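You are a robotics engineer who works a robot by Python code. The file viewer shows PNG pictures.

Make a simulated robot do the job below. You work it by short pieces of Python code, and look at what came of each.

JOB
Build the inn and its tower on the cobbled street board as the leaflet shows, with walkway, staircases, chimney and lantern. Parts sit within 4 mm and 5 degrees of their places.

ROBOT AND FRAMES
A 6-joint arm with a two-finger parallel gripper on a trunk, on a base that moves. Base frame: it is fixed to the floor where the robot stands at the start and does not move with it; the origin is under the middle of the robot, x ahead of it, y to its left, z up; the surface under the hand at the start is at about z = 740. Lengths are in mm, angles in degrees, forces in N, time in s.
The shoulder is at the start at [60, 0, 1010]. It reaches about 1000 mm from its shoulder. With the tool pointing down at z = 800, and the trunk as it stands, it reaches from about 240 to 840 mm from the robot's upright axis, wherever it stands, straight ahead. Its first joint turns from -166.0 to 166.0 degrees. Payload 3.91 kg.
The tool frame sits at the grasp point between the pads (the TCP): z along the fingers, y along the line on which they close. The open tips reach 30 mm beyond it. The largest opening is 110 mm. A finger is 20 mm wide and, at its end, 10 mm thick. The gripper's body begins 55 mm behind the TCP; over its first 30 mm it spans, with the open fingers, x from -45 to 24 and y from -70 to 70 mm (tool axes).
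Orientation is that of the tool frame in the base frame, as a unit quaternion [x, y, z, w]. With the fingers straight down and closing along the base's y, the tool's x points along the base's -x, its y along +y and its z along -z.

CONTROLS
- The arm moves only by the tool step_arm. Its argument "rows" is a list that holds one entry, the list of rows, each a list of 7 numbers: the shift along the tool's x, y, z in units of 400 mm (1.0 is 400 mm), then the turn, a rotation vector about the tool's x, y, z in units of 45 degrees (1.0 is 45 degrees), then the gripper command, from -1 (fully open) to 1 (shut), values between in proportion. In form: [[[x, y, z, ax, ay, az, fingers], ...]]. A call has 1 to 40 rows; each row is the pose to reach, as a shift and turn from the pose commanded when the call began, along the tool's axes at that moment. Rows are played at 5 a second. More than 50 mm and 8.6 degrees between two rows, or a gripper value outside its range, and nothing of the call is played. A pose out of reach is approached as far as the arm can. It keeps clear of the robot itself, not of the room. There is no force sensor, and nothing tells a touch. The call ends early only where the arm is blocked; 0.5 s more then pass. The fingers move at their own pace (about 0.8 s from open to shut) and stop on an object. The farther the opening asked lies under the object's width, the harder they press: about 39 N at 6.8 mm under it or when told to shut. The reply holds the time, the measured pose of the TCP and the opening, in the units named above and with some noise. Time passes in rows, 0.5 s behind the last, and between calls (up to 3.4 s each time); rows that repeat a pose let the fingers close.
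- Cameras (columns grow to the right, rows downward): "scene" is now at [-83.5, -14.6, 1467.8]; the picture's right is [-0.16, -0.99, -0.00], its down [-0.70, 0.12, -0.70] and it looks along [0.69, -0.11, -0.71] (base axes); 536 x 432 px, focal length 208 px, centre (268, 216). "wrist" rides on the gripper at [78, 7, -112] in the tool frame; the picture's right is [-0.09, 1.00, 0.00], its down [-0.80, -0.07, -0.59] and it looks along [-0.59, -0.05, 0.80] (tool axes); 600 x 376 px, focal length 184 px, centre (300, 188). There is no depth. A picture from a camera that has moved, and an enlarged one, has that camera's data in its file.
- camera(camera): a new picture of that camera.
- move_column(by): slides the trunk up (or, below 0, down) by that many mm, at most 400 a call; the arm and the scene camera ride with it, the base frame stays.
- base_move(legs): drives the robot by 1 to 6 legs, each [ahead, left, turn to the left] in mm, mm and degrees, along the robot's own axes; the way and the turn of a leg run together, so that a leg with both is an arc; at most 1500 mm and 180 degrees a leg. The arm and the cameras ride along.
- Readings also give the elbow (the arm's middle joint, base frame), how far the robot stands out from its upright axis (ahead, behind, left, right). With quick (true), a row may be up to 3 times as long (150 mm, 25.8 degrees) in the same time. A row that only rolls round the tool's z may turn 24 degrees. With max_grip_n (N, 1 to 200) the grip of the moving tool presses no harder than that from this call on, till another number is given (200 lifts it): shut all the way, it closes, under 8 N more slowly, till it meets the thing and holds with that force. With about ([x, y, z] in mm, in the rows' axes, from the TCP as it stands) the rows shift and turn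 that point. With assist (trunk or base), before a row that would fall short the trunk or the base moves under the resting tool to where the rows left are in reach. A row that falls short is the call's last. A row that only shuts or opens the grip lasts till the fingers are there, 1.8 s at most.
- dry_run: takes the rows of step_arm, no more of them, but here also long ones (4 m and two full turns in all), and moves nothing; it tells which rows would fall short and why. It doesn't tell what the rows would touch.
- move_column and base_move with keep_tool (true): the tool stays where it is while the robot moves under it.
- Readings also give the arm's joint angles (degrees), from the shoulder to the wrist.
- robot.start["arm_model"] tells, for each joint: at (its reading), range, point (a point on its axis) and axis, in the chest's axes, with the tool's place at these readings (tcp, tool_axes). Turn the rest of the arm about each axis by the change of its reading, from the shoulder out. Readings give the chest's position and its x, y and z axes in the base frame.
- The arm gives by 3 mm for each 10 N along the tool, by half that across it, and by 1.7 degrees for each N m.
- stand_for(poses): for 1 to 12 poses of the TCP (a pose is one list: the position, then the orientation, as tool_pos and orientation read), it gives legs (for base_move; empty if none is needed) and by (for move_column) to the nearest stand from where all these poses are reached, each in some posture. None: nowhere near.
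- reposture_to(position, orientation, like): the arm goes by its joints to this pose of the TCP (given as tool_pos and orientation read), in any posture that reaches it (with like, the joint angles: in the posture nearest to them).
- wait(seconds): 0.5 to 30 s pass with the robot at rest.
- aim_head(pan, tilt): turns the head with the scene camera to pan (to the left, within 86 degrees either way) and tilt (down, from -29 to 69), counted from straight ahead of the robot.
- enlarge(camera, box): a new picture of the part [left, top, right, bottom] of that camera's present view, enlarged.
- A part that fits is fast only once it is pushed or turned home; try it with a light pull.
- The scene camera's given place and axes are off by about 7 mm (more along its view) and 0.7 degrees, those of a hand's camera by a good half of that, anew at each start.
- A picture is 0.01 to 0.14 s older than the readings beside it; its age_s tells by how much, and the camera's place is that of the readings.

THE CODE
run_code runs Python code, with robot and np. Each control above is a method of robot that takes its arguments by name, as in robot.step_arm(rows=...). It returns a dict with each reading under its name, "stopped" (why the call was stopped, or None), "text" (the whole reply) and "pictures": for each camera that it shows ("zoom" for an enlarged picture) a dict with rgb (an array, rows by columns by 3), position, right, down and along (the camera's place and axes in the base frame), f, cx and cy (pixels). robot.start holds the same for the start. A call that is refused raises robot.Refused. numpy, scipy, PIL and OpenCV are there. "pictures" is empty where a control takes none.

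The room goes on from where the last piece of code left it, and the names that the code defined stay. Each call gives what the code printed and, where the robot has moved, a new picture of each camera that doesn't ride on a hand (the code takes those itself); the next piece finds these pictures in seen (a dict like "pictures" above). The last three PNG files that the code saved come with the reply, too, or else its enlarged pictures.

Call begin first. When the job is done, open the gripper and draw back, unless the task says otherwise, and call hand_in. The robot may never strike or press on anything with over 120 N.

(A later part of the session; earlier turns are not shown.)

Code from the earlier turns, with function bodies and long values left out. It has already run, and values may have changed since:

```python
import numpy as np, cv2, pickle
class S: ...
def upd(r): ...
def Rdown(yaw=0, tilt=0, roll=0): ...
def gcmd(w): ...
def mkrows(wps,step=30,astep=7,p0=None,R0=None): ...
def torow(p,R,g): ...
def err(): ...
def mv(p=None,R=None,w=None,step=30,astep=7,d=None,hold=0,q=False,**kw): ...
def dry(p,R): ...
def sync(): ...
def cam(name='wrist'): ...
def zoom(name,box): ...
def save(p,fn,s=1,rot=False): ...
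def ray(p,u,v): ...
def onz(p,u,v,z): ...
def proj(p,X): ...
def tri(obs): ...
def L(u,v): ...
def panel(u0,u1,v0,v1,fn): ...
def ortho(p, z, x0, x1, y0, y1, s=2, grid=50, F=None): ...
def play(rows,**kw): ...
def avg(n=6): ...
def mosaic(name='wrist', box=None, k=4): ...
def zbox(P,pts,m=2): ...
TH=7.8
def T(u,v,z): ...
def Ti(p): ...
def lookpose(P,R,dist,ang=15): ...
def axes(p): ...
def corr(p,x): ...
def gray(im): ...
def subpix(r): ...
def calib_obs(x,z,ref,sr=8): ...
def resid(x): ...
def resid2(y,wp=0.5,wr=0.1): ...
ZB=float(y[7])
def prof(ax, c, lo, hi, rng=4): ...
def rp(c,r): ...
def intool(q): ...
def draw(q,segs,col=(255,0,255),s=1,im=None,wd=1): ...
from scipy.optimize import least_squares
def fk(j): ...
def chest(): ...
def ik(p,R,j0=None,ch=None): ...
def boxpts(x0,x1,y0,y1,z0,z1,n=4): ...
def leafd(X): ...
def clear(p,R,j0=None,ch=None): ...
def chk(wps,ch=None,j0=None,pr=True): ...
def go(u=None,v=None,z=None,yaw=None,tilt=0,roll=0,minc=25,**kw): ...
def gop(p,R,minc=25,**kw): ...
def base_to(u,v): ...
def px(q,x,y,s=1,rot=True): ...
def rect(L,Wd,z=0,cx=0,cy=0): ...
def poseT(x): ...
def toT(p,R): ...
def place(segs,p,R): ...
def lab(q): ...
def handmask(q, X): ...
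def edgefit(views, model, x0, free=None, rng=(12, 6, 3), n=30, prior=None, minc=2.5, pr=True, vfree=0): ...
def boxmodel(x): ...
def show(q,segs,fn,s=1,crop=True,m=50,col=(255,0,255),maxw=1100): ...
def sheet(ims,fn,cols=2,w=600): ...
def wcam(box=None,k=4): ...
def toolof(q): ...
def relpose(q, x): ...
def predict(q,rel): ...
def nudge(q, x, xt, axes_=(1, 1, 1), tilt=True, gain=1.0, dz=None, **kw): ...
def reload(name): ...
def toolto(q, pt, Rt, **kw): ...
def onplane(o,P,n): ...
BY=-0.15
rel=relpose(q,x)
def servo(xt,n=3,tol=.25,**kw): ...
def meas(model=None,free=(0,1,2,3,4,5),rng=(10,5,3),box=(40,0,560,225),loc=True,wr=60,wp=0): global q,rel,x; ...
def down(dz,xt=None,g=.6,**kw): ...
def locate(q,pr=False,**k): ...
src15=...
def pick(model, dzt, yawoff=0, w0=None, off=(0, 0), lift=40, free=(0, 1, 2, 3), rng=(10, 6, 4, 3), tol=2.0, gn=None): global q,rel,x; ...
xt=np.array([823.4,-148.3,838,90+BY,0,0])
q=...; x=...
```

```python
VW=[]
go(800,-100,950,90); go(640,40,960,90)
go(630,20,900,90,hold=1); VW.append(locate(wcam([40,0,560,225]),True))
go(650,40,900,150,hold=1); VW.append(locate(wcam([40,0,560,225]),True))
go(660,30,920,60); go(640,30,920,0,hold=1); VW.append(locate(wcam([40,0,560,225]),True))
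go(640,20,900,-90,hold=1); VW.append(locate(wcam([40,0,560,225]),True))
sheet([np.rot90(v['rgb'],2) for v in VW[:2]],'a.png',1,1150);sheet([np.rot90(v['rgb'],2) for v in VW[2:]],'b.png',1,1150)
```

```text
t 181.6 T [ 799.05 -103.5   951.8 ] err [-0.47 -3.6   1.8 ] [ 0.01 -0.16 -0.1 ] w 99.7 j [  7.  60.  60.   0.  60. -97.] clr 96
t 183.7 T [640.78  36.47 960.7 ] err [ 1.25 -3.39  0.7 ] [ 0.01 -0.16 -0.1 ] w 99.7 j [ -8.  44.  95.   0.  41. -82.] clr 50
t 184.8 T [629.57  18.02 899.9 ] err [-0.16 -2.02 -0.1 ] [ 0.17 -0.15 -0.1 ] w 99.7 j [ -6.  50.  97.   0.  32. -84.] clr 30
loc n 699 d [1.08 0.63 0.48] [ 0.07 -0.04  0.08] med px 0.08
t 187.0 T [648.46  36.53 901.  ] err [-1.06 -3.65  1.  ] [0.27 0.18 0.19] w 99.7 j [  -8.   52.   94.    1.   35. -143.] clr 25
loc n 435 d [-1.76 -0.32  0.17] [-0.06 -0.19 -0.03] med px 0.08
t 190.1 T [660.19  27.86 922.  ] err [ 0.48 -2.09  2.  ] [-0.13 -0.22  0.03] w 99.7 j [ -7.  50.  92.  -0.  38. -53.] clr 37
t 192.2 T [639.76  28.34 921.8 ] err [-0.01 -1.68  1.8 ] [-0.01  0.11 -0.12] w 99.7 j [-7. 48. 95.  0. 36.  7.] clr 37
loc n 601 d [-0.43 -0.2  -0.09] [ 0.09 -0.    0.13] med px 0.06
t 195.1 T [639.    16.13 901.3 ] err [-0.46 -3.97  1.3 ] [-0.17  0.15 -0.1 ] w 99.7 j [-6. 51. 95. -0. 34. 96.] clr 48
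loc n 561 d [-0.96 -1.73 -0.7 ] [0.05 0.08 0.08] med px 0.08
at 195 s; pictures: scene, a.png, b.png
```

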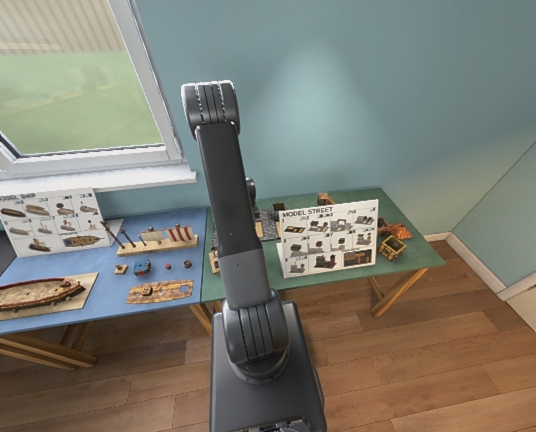

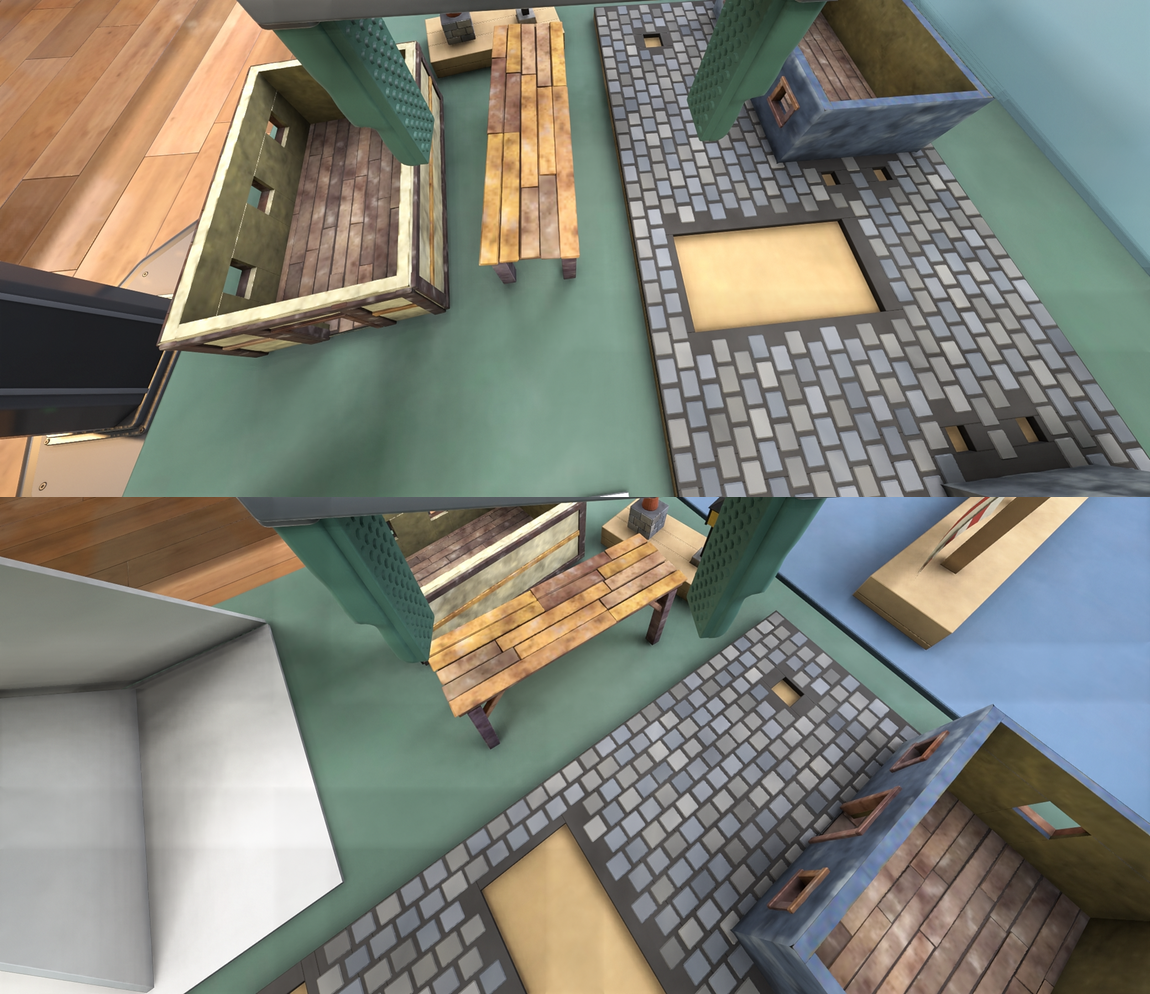

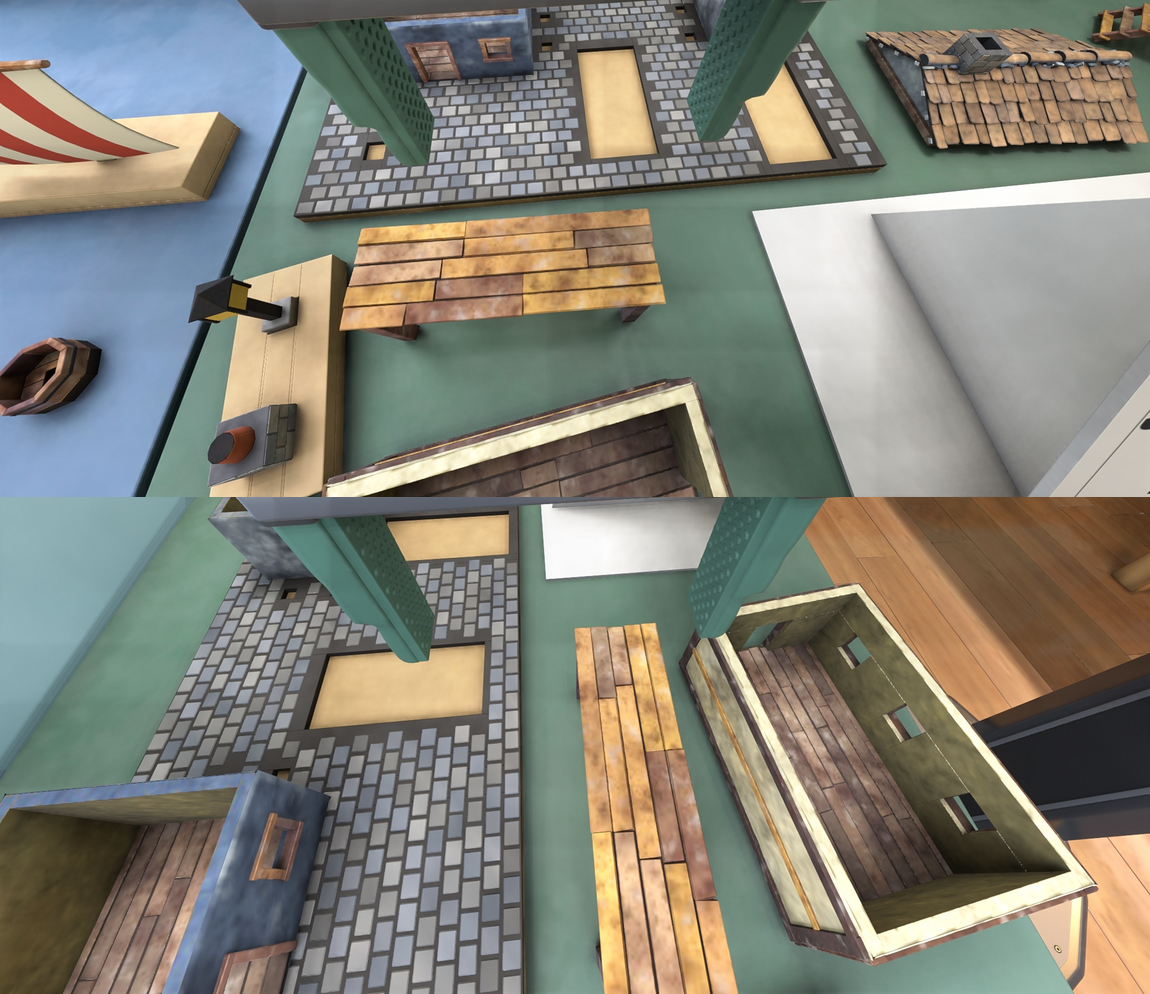

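```python
def sweep(views,box,zs,s=3):
    out=[]
    for z in zs:
        g=[gray(ortho(v,z,*box,s,0,F=(0,0,TH))) for v in views]; g=[(a-cv2.GaussianBlur(a,(0,0),8)).ravel() for a in g]
        c=np.corrcoef(g); out.append(c[np.triu_indices(len(g),1)].mean())
    return zs[int(np.argmax(out))],max(out)
print(sweep(VW,(590,625,-10,90),np.arange(800,825,.25)))
zw=sweep(VW,(590,625,-10,90),np.arange(800,825,.25))[0]
sheet([ortho(v,zw,570,650,-40,140,6,10,F=(0,0,TH)) for v in (VW[1],VW[2])],'a.png',1,1080)
sheet([ortho(VW[0],742,575,645,-30,30,8,5,F=(0,0,TH)),ortho(VW[1],742,575,645,-30,30,8,5,F=(0,0,TH)),ortho(VW[2],742,575,645,-30,30,8,5,F=(0,0,TH)),ortho(VW[1],742,575,645,90,150,8,5,F=(0,0,TH)),ortho(VW[2],742,575,645,90,150,8,5,F=(0,0,TH)),ortho(VW[3],742,575,645,90,150,8,5,F=(0,0,TH))],'b.png',3,400)
```

```text
(np.float64(815.25), np.float64(0.9643113859728883))
at 195 s; pictures: a.png, b.png
```

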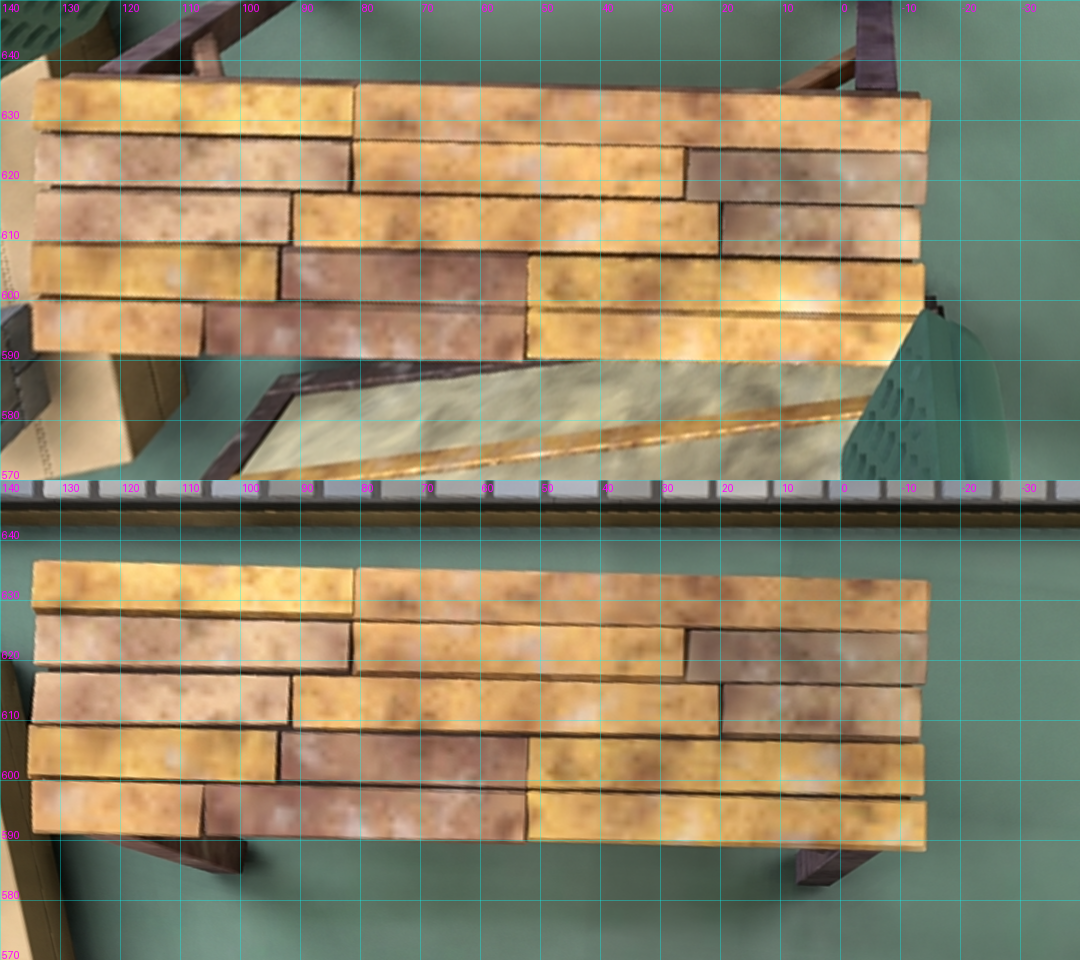

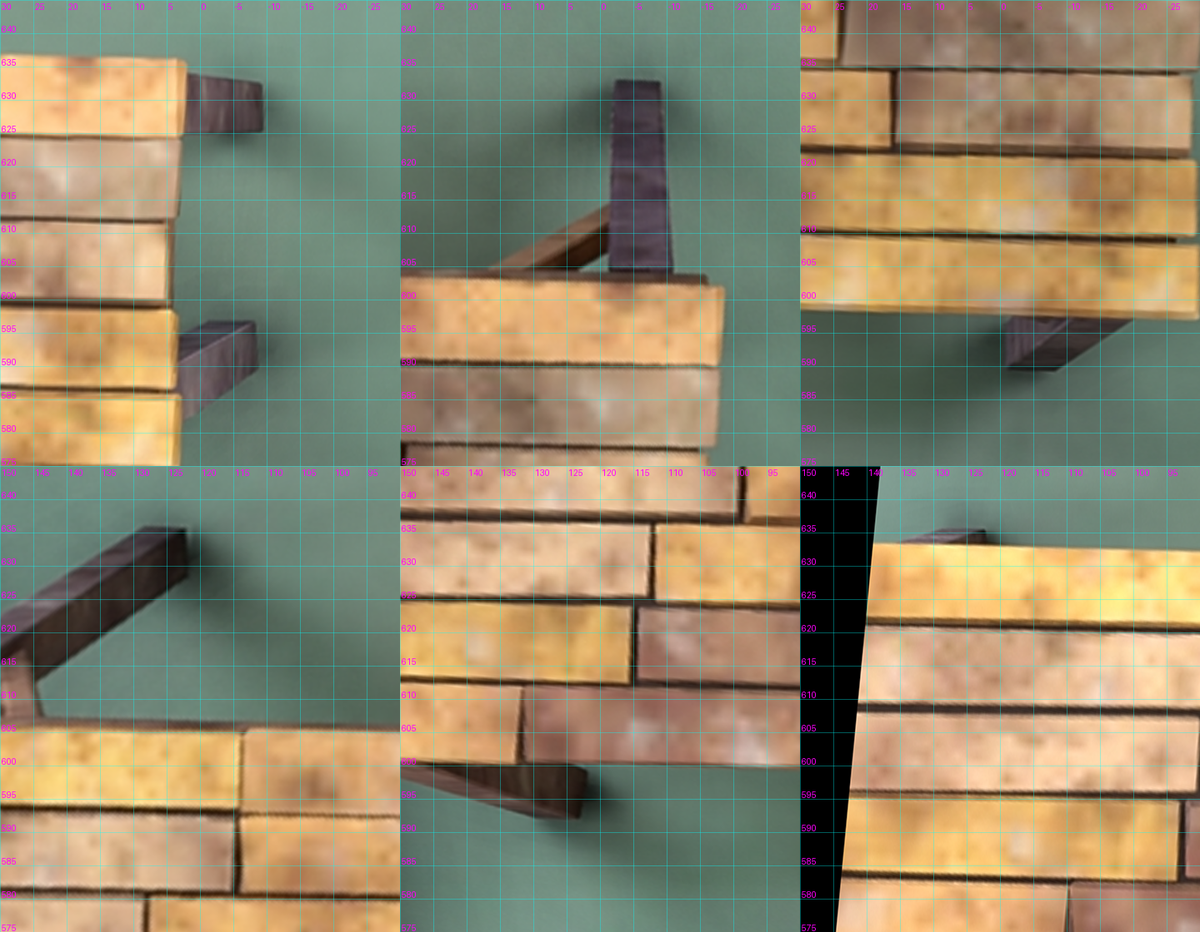

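```python
src16=r'''
def samp(q,P,e1,e2,h,s,g=None):
    if 'g' not in q: q['g']=cv2.cvtColor(q['rgb'],cv2.COLOR_RGB2GRAY).astype(np.float32)
    t=np.arange(-h,h+1)/s
    uv=proj(q,P+t[None,:,None]*e1+t[:,None,None]*e2).astype(np.float32)
    im=cv2.remap(q['g'],uv[...,0]-.5,uv[...,1]-.5,cv2.INTER_LINEAR,borderValue=0)
    return cv2.GaussianBlur(im,(0,0),.9)
def inview(q,P,e1,e2,r):
    X=np.array([P+a*e1+b*e2 for a in(-r,r) for b in(-r,r)]); uv=proj(q,X); H,Wd=q['rgb'].shape[:2]
    return (uv>0).all() and (uv[:,0]<Wd).all() and (uv[:,1]<H).all() and handmask(q,X).all()
def mktex(views,x,patches,hm=5,s=4):
    # patches: (P,e1,e2) in the part frame ; one template per view
    p,R=poseT(x[:6]); out=[]
    for P,e1,e2 in patches:
        P,e1,e2=map(lambda a:np.array(a,float),(P,e1,e2)); L=[]
        for v in views:
            Pw=p+R@P
            if not inview(v,Pw,R@e1,R@e2,hm): continue
            d=v['position']-Pw; dl=R.T@d/np.linalg.norm(d)
            if dl@np.cross(e1,e2)<.3: continue
            t=samp(v,Pw,R@e1,R@e2,int(hm*s),s)
            if t.std()>3: L.append((dl,t))
        if L: out.append((P,e1,e2,L))
    return dict(pat=out,hm=hm,s=s)
def texfit(q,tex,x0,free=(0,1,2,3,4,5),srs=(4,1.5),thr=.8,prior=None,pr=True):
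    x=np.array(x0,float); free=list(free); s=tex['s']; h=int(tex['hm']*s)
    for sr in srs:
        p,R=poseT(x[:6]); O=[]; m=int(sr*s)
        for P,e1,e2,L in tex['pat']:
            Pw=p+R@P
            if not inview(q,Pw,R@e1,R@e2,tex['hm']): continue
            d=R.T@(q['position']-Pw); t=max(L,key=lambda l:l[0]@d)[1]
            o=subpix(cv2.matchTemplate(samp(q,Pw,R@e1,R@e2,h+m,s),t,cv2.TM_CCOEFF_NORMED))
            if o and o[2]>thr: O.append(np.r_[P,proj(q,Pw+R@e1*(o[0]-m)/s+R@e2*(o[1]-m)/s)])
        if len(O)<4: raise RuntimeError('texfit: too few %d'%len(O))
        O=np.array(O)
        for c in (6,2,.7):
            def res(z):
                xx=x.copy(); xx[free]+=z; p,R=poseT(xx[:6]); r=(proj(q,O[:,:3]@R.T+p)-O[:,3:]).ravel()
                return np.r_[np.sign(r)*c*np.sqrt(np.log1p((r/c)**2)),[] if prior is None else prior(xx),.02*z]
            sol=least_squares(res,np.zeros(len(free))); x[free]+=sol.x
    S.O=[(np.ones(len(O),bool),)]
    if pr: print('tex',x[:6],'n',len(O),'med px %.2f'%np.median(np.abs(sol.fun[:2*len(O)])))
    return x
_edgefit=edgefit
def edgefit(views,model,x0,free=None,rng=(12,6,3),prior=None,pr=True,**k):
    if isinstance(model,dict): return texfit(views[0],model,x0,free,prior=prior,pr=pr)
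    return _edgefit(views,model,x0,free,rng,prior=prior,pr=pr,**k)
'''
open('h.py','a').write(src16); exec(src16)
xw=np.array([612.6,60.6,815.25,88.73,0,0])
TW=mktex(VW,xw,[((a,b,0),(1,0,0),(0,1,0)) for a in np.arange(-68,69,4) for b in np.arange(-16,17,4)])
print(len(TW['pat']))
def walksegs(x):
    sg=rect(149,45.3)
    for a in(-65.6,65.6):
        for b in(-17.95,17.95):
            sg+=rect(7.3,7.3,-73.25,a,b); sg+=[((a+i,b+j,-73.25),(a+i,b+j,-8)) for i in(-3.65,3.65) for j in (-3.65,3.65)]
    return place(sg,*poseT(x[:6]))
for v in VW: texfit(v,TW,xw)
s_=1150/2080
a,b=VW[0],VW[3]
C=[tri([px(a,160,346,s_),px(b,861,584-497,s_)]),tri([px(a,415,298,s_),px(b,697,622-497,s_)]),tri([px(a,416,42,s_),px(b,868,962-497,s_)]),tri([px(a,251,66,s_),px(b,1097,888-497,s_)])]
for X,e in C: print(Ti(X),e)
C=np.array([Ti(X) for X,e in C]); d=C[3]-C[0]+C[2]-C[1]
x0=np.r_[C.mean(0),np.degrees(np.arctan2(d[1],d[0])),0,0,148,98,5.2]
xu=edgefit([VW[0],VW[2],VW[3]],boxmodel,x0,[0,1,2,3,6,7,8],rng=(12,8,5,3,3))
show(VW[0],list(boxmodel(xu))+list(walksegs(xw)),'a.png',1.5)
```

```text
315
tex [612.6   60.61 815.24  88.73   0.     0.  ] n 297 med px 0.01
tex [612.6   60.6  815.25  88.73  -0.    -0.02] n 309 med px 0.02
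tex [612.6   60.6  815.24  88.73  -0.01   0.02] n 315 med px 0.01
tex [612.59  60.6  815.23  88.74  -0.02  -0.05] n 300 med px 0.02
[458.07 -32.07 810.83] [0.9, 0.9]
[557.61 -22.02 798.9 ] [1.1, 1.1]
[540.21 128.98 810.41] [0.4, 0.4]
[440.71 117.02 811.42] [0.0, 0.0]
fit [502.42  48.49 812.06  97.05   0.     0.   149.59  94.07   6.06] n [125, 76, 188] med px 0.46
at 195 s; pictures: a.png
```

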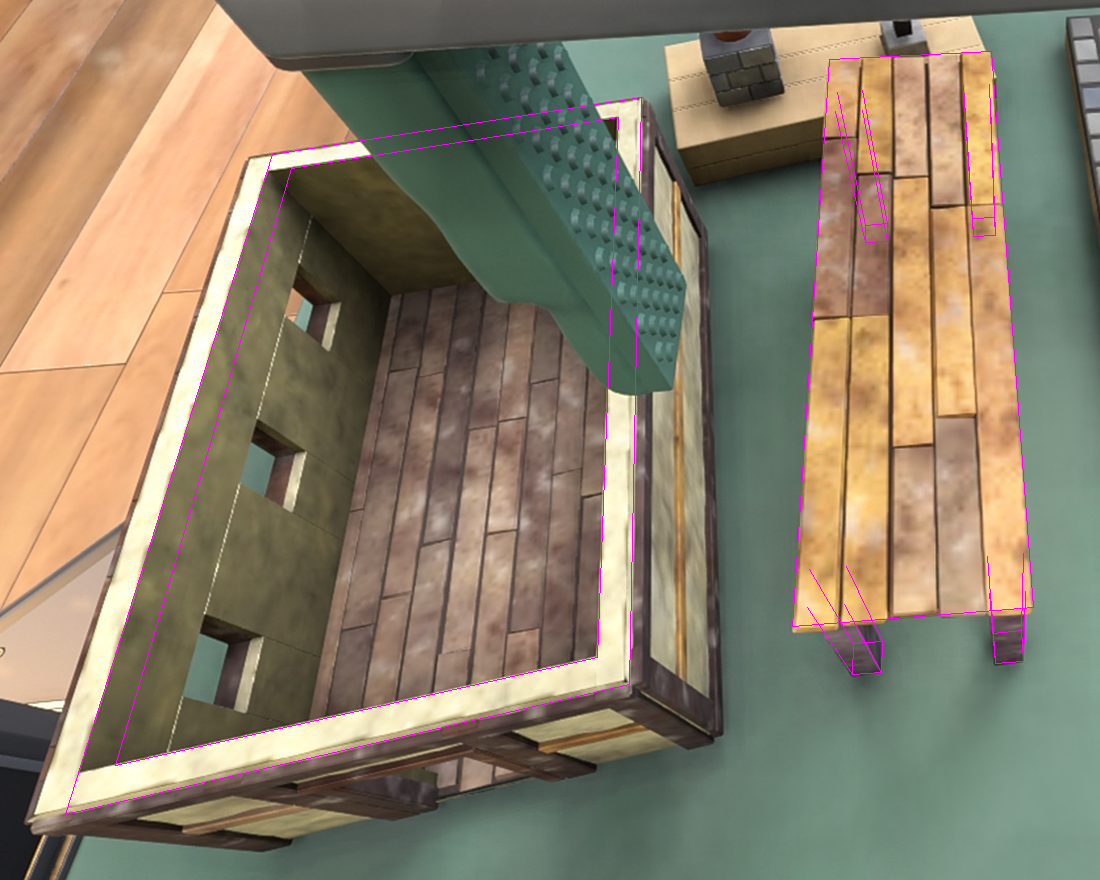

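```python
go(xw[0],xw[1],900,xw[3]-180,w=64); go(z=856,hold=2)
q=locate(wcam([40,0,560,225]),True); x=texfit(q,TW,xw); print(relpose(q,x)[0])
if np.abs(x[:2]-xw[:2]).max()<3:
    pick(TW,15,-180)
show(q,walksegs(x),'a.png',1,m=120)
```

```text
t 196.1 T [613.07  57.43 900.3 ] err [ 0.89 -3.08  0.3 ] [0.15 0.17 0.28] w 63.9 j [-11.  49. 100.   0.  30. 102.] clr 106
t 197.0 T [611.59  57.73 857.  ] err [-0.61 -2.98  1.  ] [0.15 0.17 0.28] w 63.9 j [-11.  55. 100.   0.  25. 102.] clr 123
loc n 510 d [-0.47 -1.51  0.93] [ 0.05  0.11 -0.07] med px 0.08
tex [612.55  60.52 815.05  88.7   -0.06  -0.14] n 304 med px 0.13
[ 2.52  0.19 42.06]
t 198.1 T [612.85  60.99 828.8 ] err [ 0.4  -2.3  -0.15] [ 0.14  0.33 -0.15] w 63.9 j [-12.  59.  98.   1.  22. 103.] clr 126
tex [612.55  61.28 814.72  88.63  -0.06  -0.14] n 234 med px 0.19
before closing [-0.38 -0.91 -0.71]
tex [613.69  62.62 814.54  88.39  -0.06  -0.14] n 224 med px 0.20
closed [-0.03  0.28 14.86] 44.5 roll -0.23 pitch 0.16
t 201.6 T [613.02  60.06 869.3 ] err [ 0.7  -3.2   0.35] [ 0.16  0.01 -0.15] w 44.5 j [-12.  54. 100.   0.  27. 103.] clr 126
  x [614.06  61.46 855.08  88.36  -0.22   0.11] n 224 rel [-0.06  0.28 14.92] pitch 0.26 w 44.5 cmd-act [-1.05  1.81 -1.05]
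at 202 s; pictures: scene, a.png
```

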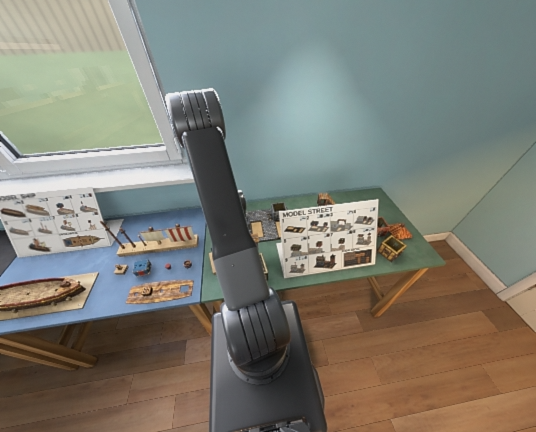

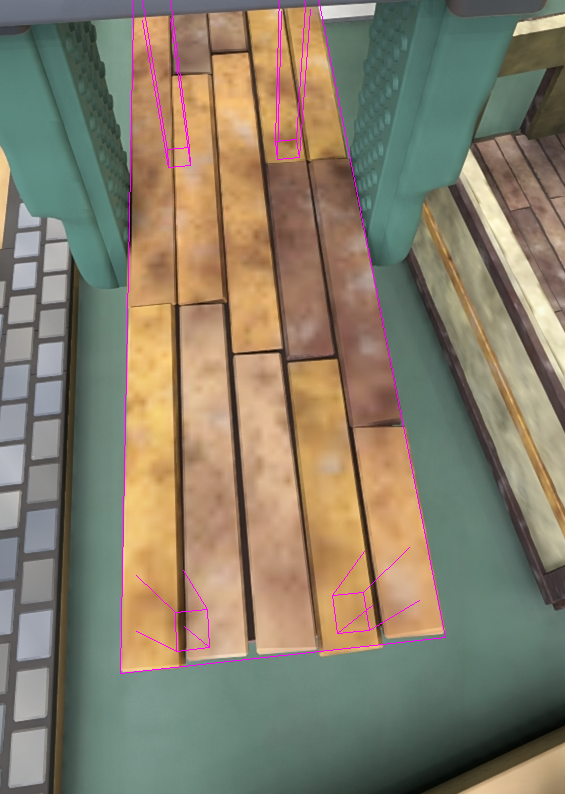

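```python
go(z=950); go(823.75,-32.6,950,-90+BY,hold=2); meas(TW,wr=0); print(np.degrees(rel[1][1,2]))
xt=np.array([823.75,-32.6,900,90+BY,0,0]); servo(xt,1,model=TW,wr=5)
xt[2]=850; servo(xt,1,model=TW,wr=5)
xt[2]=832.5; servo(xt,3,tol=.35,model=TW,wr=5)
p,R=poseT(x[:6]); print('feet',[Ti(p+R@np.array([a,b,-73.25])) for a in(65.6,-65.6) for b in(-17.95,17.95)])
show(q,walksegs(x),'a.png',1,m=250)
```

```text
t 202.7 T [612.55  61.03 952.  ] err [ 0.1 -2.3  2. ] [ 0.08  0.09 -0.15] w 44.5 j [-12.  43. 100.   0.  37. 103.] clr 128
t 204.8 T [822.99 -37.03 953.  ] err [-0.15 -4.5   3.  ] [ 0.1  -0.24  0.05] w 44.5 j [ 1. 62. 57.  0. 61. 90.] clr 92
  x [823.35 -35.48 936.01  89.93  -0.21  -0.95] n 219 rel [-0.02  0.22 14.85] pitch 0.28 w 44.5 cmd-act [ 0.65  2.88 -0.86]
-0.8672430647082234
  nudge [  0.65   2.83 -36.01] [ 0.08  0.97 -0.08]
  x [824.97 -32.42 899.62  89.91  -0.02   0.77] n 226 rel [-0.03  0.22 14.84] pitch 0.27 w 44.5 cmd-act [-0.62  2.68 -0.47]
  off [ 1.22  0.18 -0.38  0.06 -0.02  0.77]
  nudge [ -1.42  -0.19 -49.62] [ 0.13 -0.76 -0.06]
  x [823.9  -32.23 850.55  89.91   0.34  -0.12] n 226 rel [-0.02  0.22 14.85] pitch 0.26 w 44.5 cmd-act [-0.75  2.4  -1.03]
  off [ 0.15  0.37  0.55  0.06  0.34 -0.12]
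  nudge [ -0.12  -0.28 -18.05] [-0.36  0.07 -0.06]
  x [823.54 -32.78 832.15  89.9   -0.16   0.01] n 226 rel [-0.01  0.23 14.82] pitch 0.26 w 44.5 cmd-act [-0.55  2.55 -0.65]
  off [-0.21 -0.18 -0.35  0.05 -0.16  0.01]
feet [array([841.59,  32.59, 758.72]), array([805.69,  32.65, 758.73]), array([841.37, -98.61, 759.08]), array([805.47, -98.55, 759.09])]
at 209 s; pictures: scene, a.png
```

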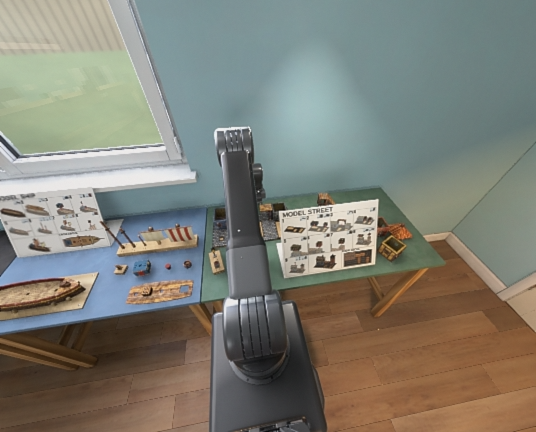

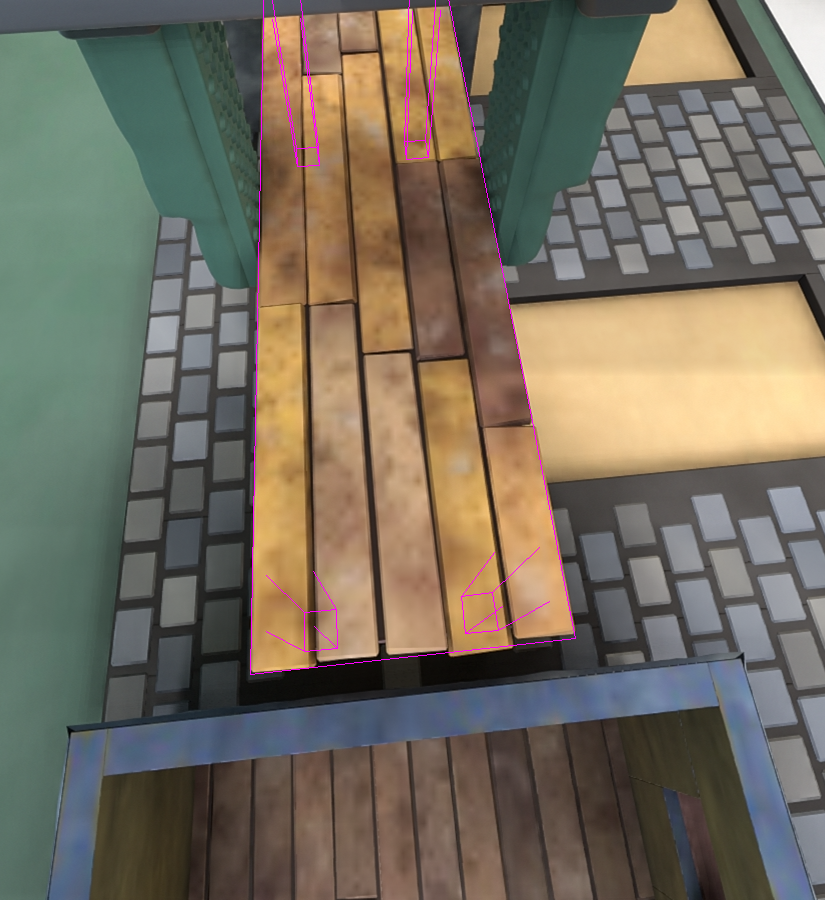

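```python
print(toT(*toolof(q)), np.degrees(rel[1][1,2]))
for i in range(6):
    a=down(2.5,xt if i==0 else None,g=1,model=TW,wr=5)
    if a<1.2: break
show(q,walksegs(x),'a.png',.6,m=250)
```

```text
[823.4  -32.79 846.97  89.94  -0.1   -0.31] -0.2946264190152452
  x [823.3  -32.72 829.65  89.9   -0.19   0.05] n 225 rel [-0.04  0.22 14.88] pitch 0.30 w 44.5 cmd-act [-0.1   2.66 -0.71]
  down 2.5 -> 2.50
  x [823.12 -32.62 827.27  89.9   -0.14   0.04] n 225 rel [-0.    0.23 14.8 ] pitch 0.25 w 44.5 cmd-act [ 0.08  2.59 -0.76]
  down 2.5 -> 2.38
  x [822.97 -32.58 824.84  89.89  -0.14  -0.01] n 226 rel [-0.01  0.23 14.81] pitch 0.26 w 44.5 cmd-act [ 0.24  2.54 -0.84]
  down 2.5 -> 2.43
  x [823.63 -32.61 823.84  89.9   -0.14  -0.  ] n 228 rel [-0.01  0.23 14.83] pitch 0.25 w 44.5 cmd-act [-0.42  2.57 -2.34]
  down 2.5 -> 1.01
at 212 s; pictures: scene, a.png
```

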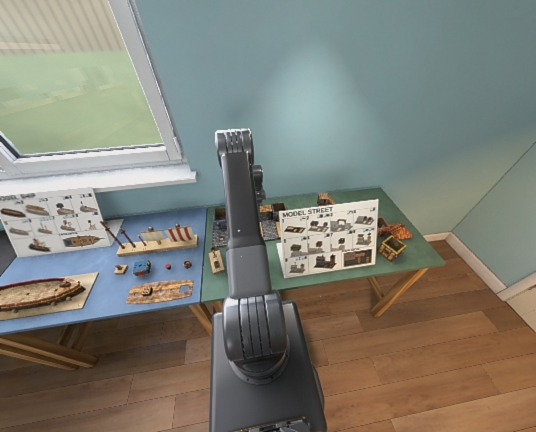

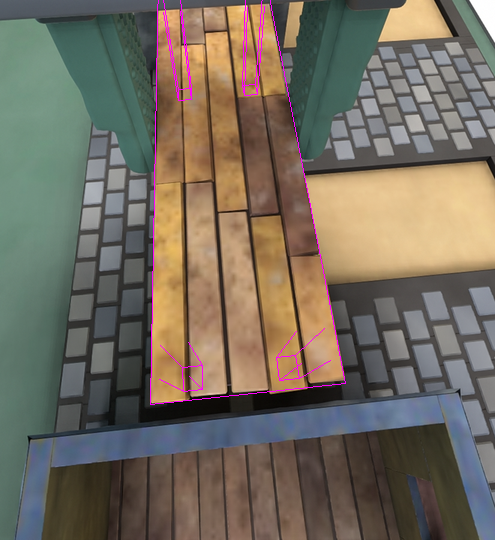

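```python
down(2,model=TW,wr=5)
mv(d=[0,0,3],q=True); mv(w=70,hold=4,q=True); go(z=900,step=15,hold=1)
go(770,-32,920,0,10,hold=2)
q=locate(wcam([100,0,500,225]),True); x=texfit(q,TW,x); XW=x.copy()
show(q,walksegs(x),'a.png',2,m=80)
go(760,-32,1000,0,w=110); go(620,-32,1140,0)
base_to(125,-470)
c=chest()
for P,y in [((895,-400,830),90),((895,-400,830),-90),((740,-530,830),50),((740,-530,830),-130),((860,-420,920),0),((760,-520,920),0)]:
    chk([(T(*P),Rdown(TH+y))])
```

```text
x [823.88 -32.62 823.73  89.91  -0.19   0.16] n 227 rel [-0.04  0.23 14.86] pitch 0.30 w 44.5 cmd-act [-0.73  2.55 -4.27]
  down 2.0 -> 0.11
t 215.9 T [823.37 -32.75 902.2 ] err [ 0.68 -2.62  2.2 ] [ 0.13  0.05 -0.32] w 69.7 j [ 0. 66. 57.  0. 58. 90.] clr 121
t 219.1 T [769.24 -35.22 919.9 ] err [-0.32 -3.3  -0.1 ] [ 0.37  0.02 -0.17] w 69.7 j [ 1. 56. 77.  1. 37. -1.] clr 51
loc n 536 d [-0.25  0.02 -0.3 ] [ 0.07  0.03 -0.05] med px 0.10
tex [823.85 -32.59 824.09  89.44  -0.14  -0.27] n 207 med px 0.12
t 220.2 T [ 760.08  -34.27 1001.3 ] err [ 0.39 -2.24  1.3 ] [-0.14  0.34 -0.  ] w 109.8 j [ 1. 51. 70.  0. 59. -0.] clr 57
t 222.1 T [ 619.87  -35.86 1141.4 ] err [ 0.39 -3.84  1.4 ] [ 0.01 -0.11 -0.  ] w 109.8 j [ 1. 25. 89.  0. 66. -1.] clr 71
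base [ 125.87 -468.62 1124.4 ] 7.967227099080219 None tool [ 630.71 -537.37 1140.2 ]
[ 895. -400.  830.] j [-11.  80.  38.   0.  62. -79.] e 0.0 {'upper': 168, 'fore': 101, 'wrist': 218, 'hand': 171}
[ 895. -400.  830.] j [-11.  80.  38.   0.  62. 101.] e 0.0 {'upper': 168, 'fore': 101, 'wrist': 218, 'hand': 171}
[ 740. -530.  830.] j [ -0.  65.  76.   0.  38. -50.] e 0.0 {'upper': 254, 'fore': 65, 'wrist': 66, 'hand': 16}
[ 740. -530.  830.] j [ -0.  65.  76.   0.  38. 130.] e 0.0 {'upper': 254, 'fore': 65, 'wrist': 66, 'hand': 17}
[ 860. -420.  920.] j [-9. 67. 50.  0. 62. 10.] e 0.0 {'upper': 246, 'fore': 164, 'wrist': 199, 'hand': 140}
[ 760. -520.  920.] j [-1. 57. 74.  0. 49.  1.] e 0.0 {'upper': 294, 'fore': 133, 'wrist': 102, 'hand': 41}
at 225 s; pictures: scene, a.png
```

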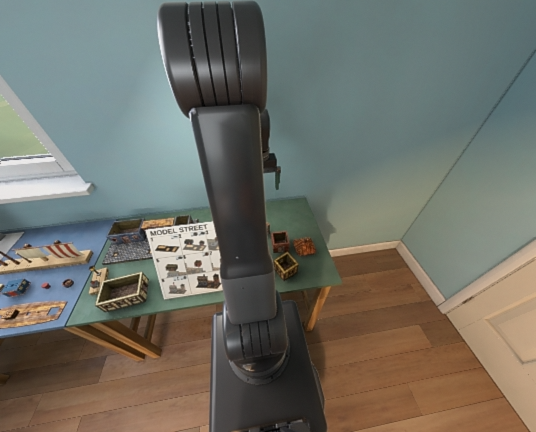

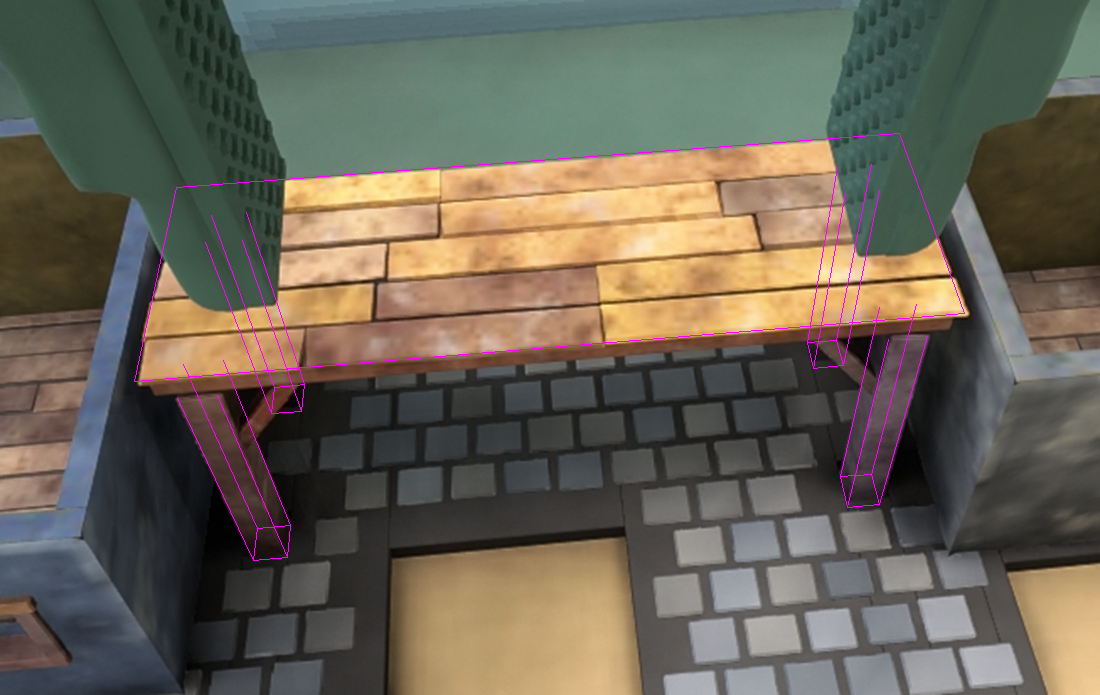

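```python
VS=[]
go(780,-470,1080,0); go(830,-450,930,0,hold=1); VS.append(wcam([40,0,560,225]))
go(820,-480,910,70,hold=1); VS.append(wcam([40,0,560,225]))
go(820,-450,910,0); go(820,-450,910,-80,hold=1); VS.append(wcam([40,0,560,225]))
go(800,-500,910,-140,hold=1); VS.append(wcam([40,0,560,225]))
sheet([np.rot90(v['rgb'],2) for v in VS[:2]],'a.png',1,1040);sheet([np.rot90(v['rgb'],2) for v in VS[2:]],'b.png',1,1040)
```

```text
t 226.9 T [ 779.04 -470.58 1079.2 ] err [-0.87 -0.71 -0.8 ] [ 0.11  0.01 -0.  ] w 109.8 j [-6. 45. 66.  0. 69.  6.] clr 100
t 228.7 T [ 830.81 -451.53  929.9 ] err [ 1.01 -1.41 -0.1 ] [ 0.11  0.01 -0.  ] w 109.8 j [-7. 63. 59.  0. 59.  7.] clr 112
t 231.0 T [ 820.83 -480.14  909.8 ] err [ 0.84 -0.03 -0.2 ] [-0.05  0.25  0.18] w 109.8 j [ -5.  64.  61.   0.  56. -66.] clr 93
t 233.5 T [ 818.64 -451.18  909.3 ] err [-1.19 -1.35 -0.7 ] [ 0.01 -0.11 -0.  ] w 109.8 j [-7. 63. 61.  0. 55.  7.] clr 85
t 236.2 T [ 819.58 -450.2   909.8 ] err [-0.39 -0.25 -0.2 ] [-0.19  0.13 -0.07] w 109.8 j [-7. 63. 61. -0. 56. 88.] clr 90
t 238.5 T [ 801.35 -500.08  908.9 ] err [ 1.34  0.1  -1.1 ] [-0.05  0.1  -0.  ] w 109.8 j [ -3.  62.  66.  -0.  53. 143.] clr 92
at 239 s; pictures: scene, a.png, b.png
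```

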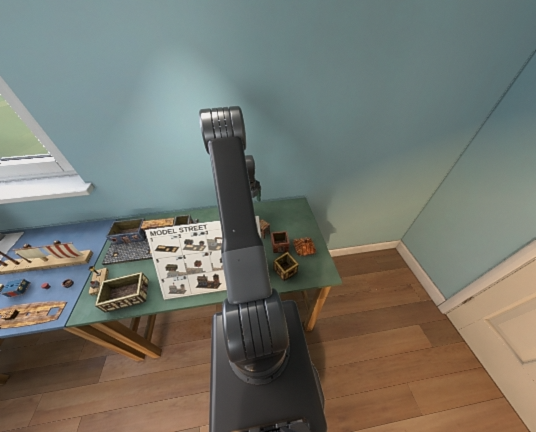

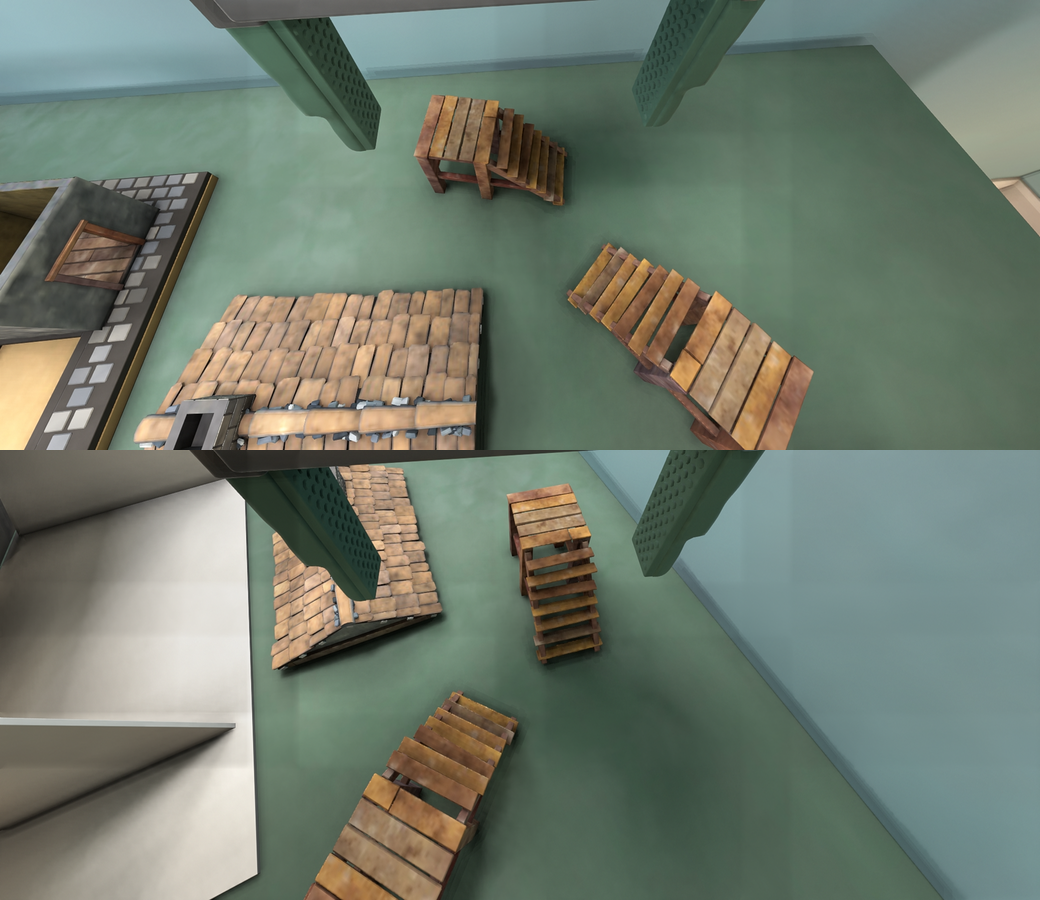

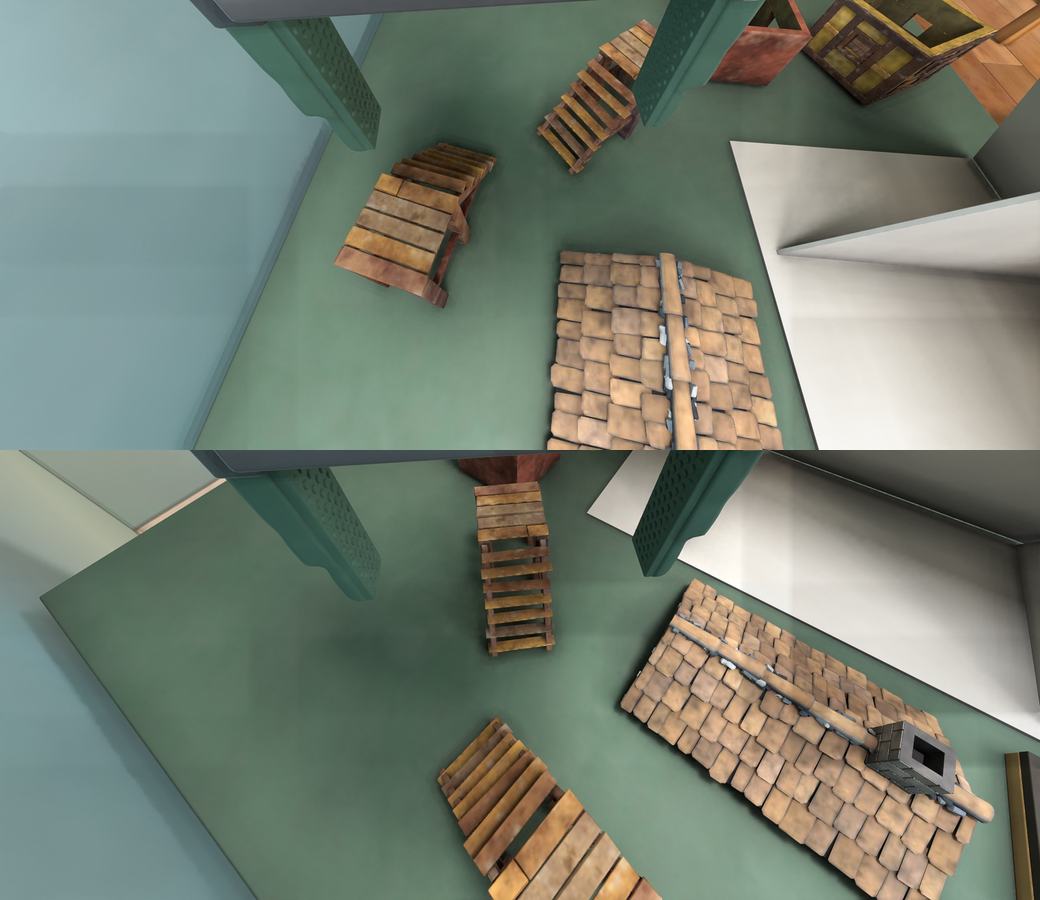

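```python
a,b,c,d=VS
for o in [[px(a,432,96,.5),px(b,569,485-450,.5),px(c,335,263,.5)],[px(a,415,155,.5),px(b,507,495-450,.5),px(c,424,296,.5)],[px(a,715,291,.5),px(b,467,826-450,.5),px(d,477,541-450,.5)],[px(a,671,375,.5),px(b,375,774-450,.5),px(d,548,535-450,.5)]]:
    X,e=tri(o); print(Ti(X),e)
print('wall', [Ti(onz(*px(a,xx,yy,.5),742)) for xx,yy in[(872,45),(500,72),(100,99)]])
sheet([ortho(v,815,840,930,-480,-350,5,10,F=(0,0,TH)) for v in VS],'a.png',2,600)
sheet([ortho(v,742,840,930,-490,-360,5,10,F=(0,0,TH)) for v in VS],'b.png',2,600)
```

```text
[ 905.91 -397.73  813.48] [1.3, 0.4, 1.0]
[ 859.07 -388.24  814.54] [0.3, 0.3, 0.6]
[ 767.7  -552.51  815.66] [1.3, 0.3, 1.2]
[ 736.21 -517.35  815.08] [0.5, 0.2, 0.4]
wall [array([ 977.56, -845.34,  742.  ]), array([ 976.55, -447.39,  742.  ]), array([977.99, -67.29, 742.  ])]
at 239 s; pictures: a.png, b.png
```

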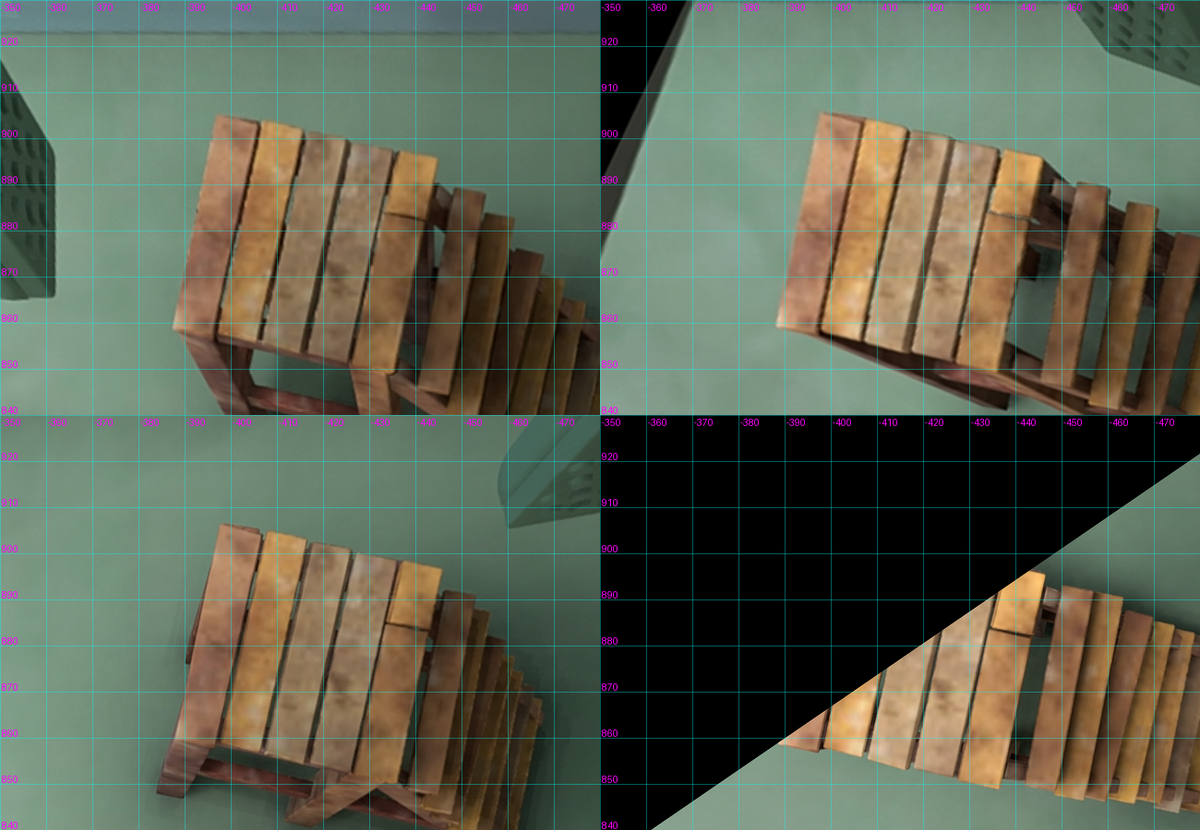

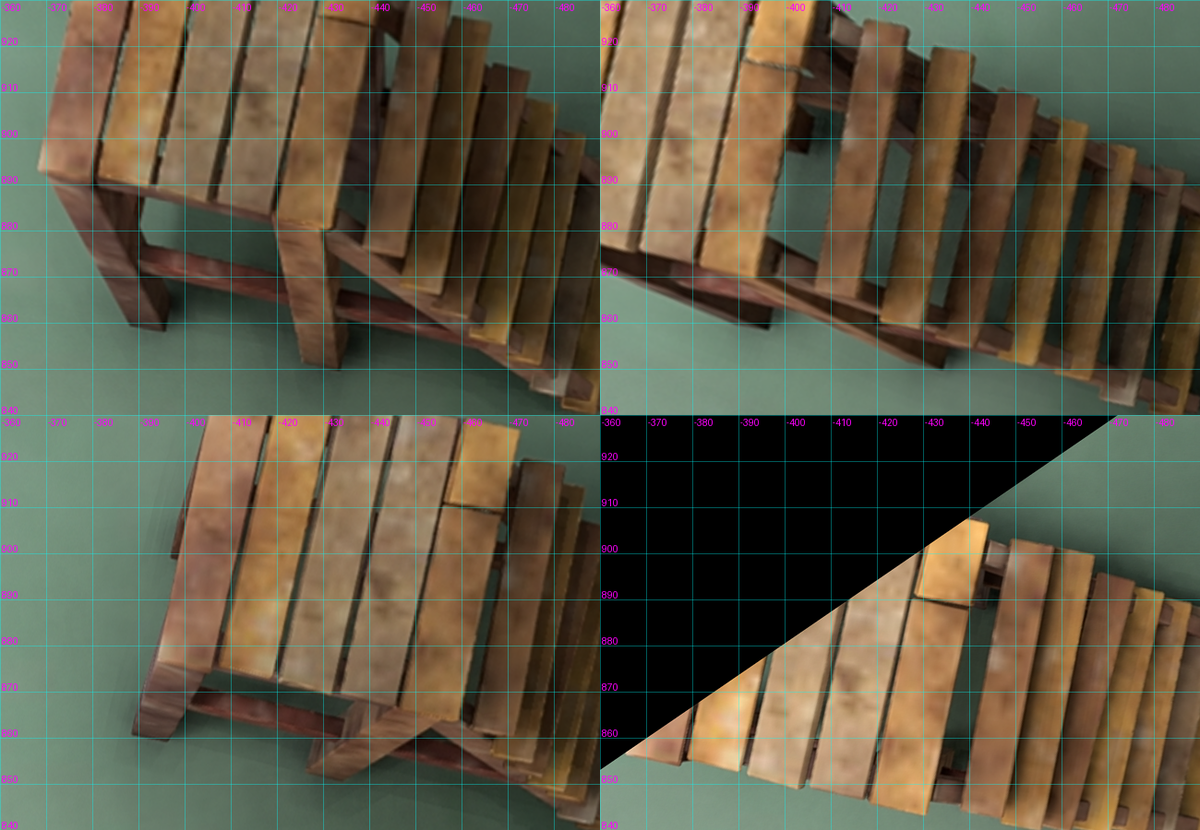

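```python
src17=r'''
def register(views,x,tex,pr=True):
    # shift each view so that the textured part sits at x; keep the mean shift zero
    ds=[]
    for v in views:
        xx=texfit(v,tex,x,(0,1,2),pr=pr,thr=.7); ds.append(T(*(xx[:3]-x[:3])))
    ds=np.array(ds); m=ds.mean(0); out=[]
    for v,d in zip(views,ds):
        w=dict(v); w['position']=v['position']-(d-m); out.append(w)
    x=x.copy(); x[:3]+=Ti(m); print('shifts',ds-m)
    return out,x
def portho(v,x,z,box,s=6,g=5):
    p,R=poseT(x[:4]); return ortho(v,x[2]+z,*box,s,g,F=(p[0],p[1],TH+x[3]))
'''
open('h.py','a').write(src17); exec(src17)
LPAT=[((a,b,0),(1,0,0),(0,1,0)) for a in np.arange(-18,19,3) for b in np.arange(-18,19,3)]
xa=np.array([877.6,-416.6,815,79.,0,0])
TA=mktex([VS[2]],xa,LPAT)
VA,xa=register(VS[:3],xa,TA); print(xa)
sheet([portho(v,xa,0,(-35,35,-35,35)) for v in VA],'a.png',3,400)
sheet([portho(v,xa,742-xa[2],(-95,35,-35,35)) for v in VA],'b.png',3,420)
```

```text
tex [ 876.6  -415.76  815.     79.      0.      0.  ] n 169 med px 0.14
tex [ 876.69 -416.76  815.45   79.      0.      0.  ] n 169 med px 0.19
tex [ 877.62 -416.61  814.96   79.      0.      0.  ] n 169 med px 0.02
shifts [[-0.45  0.56 -0.14]
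 [-0.22 -0.41  0.31]
 [ 0.67 -0.14 -0.18]]
[ 876.97 -416.38  815.14   79.      0.      0.  ]
at 239 s; pictures: a.png, b.png
```

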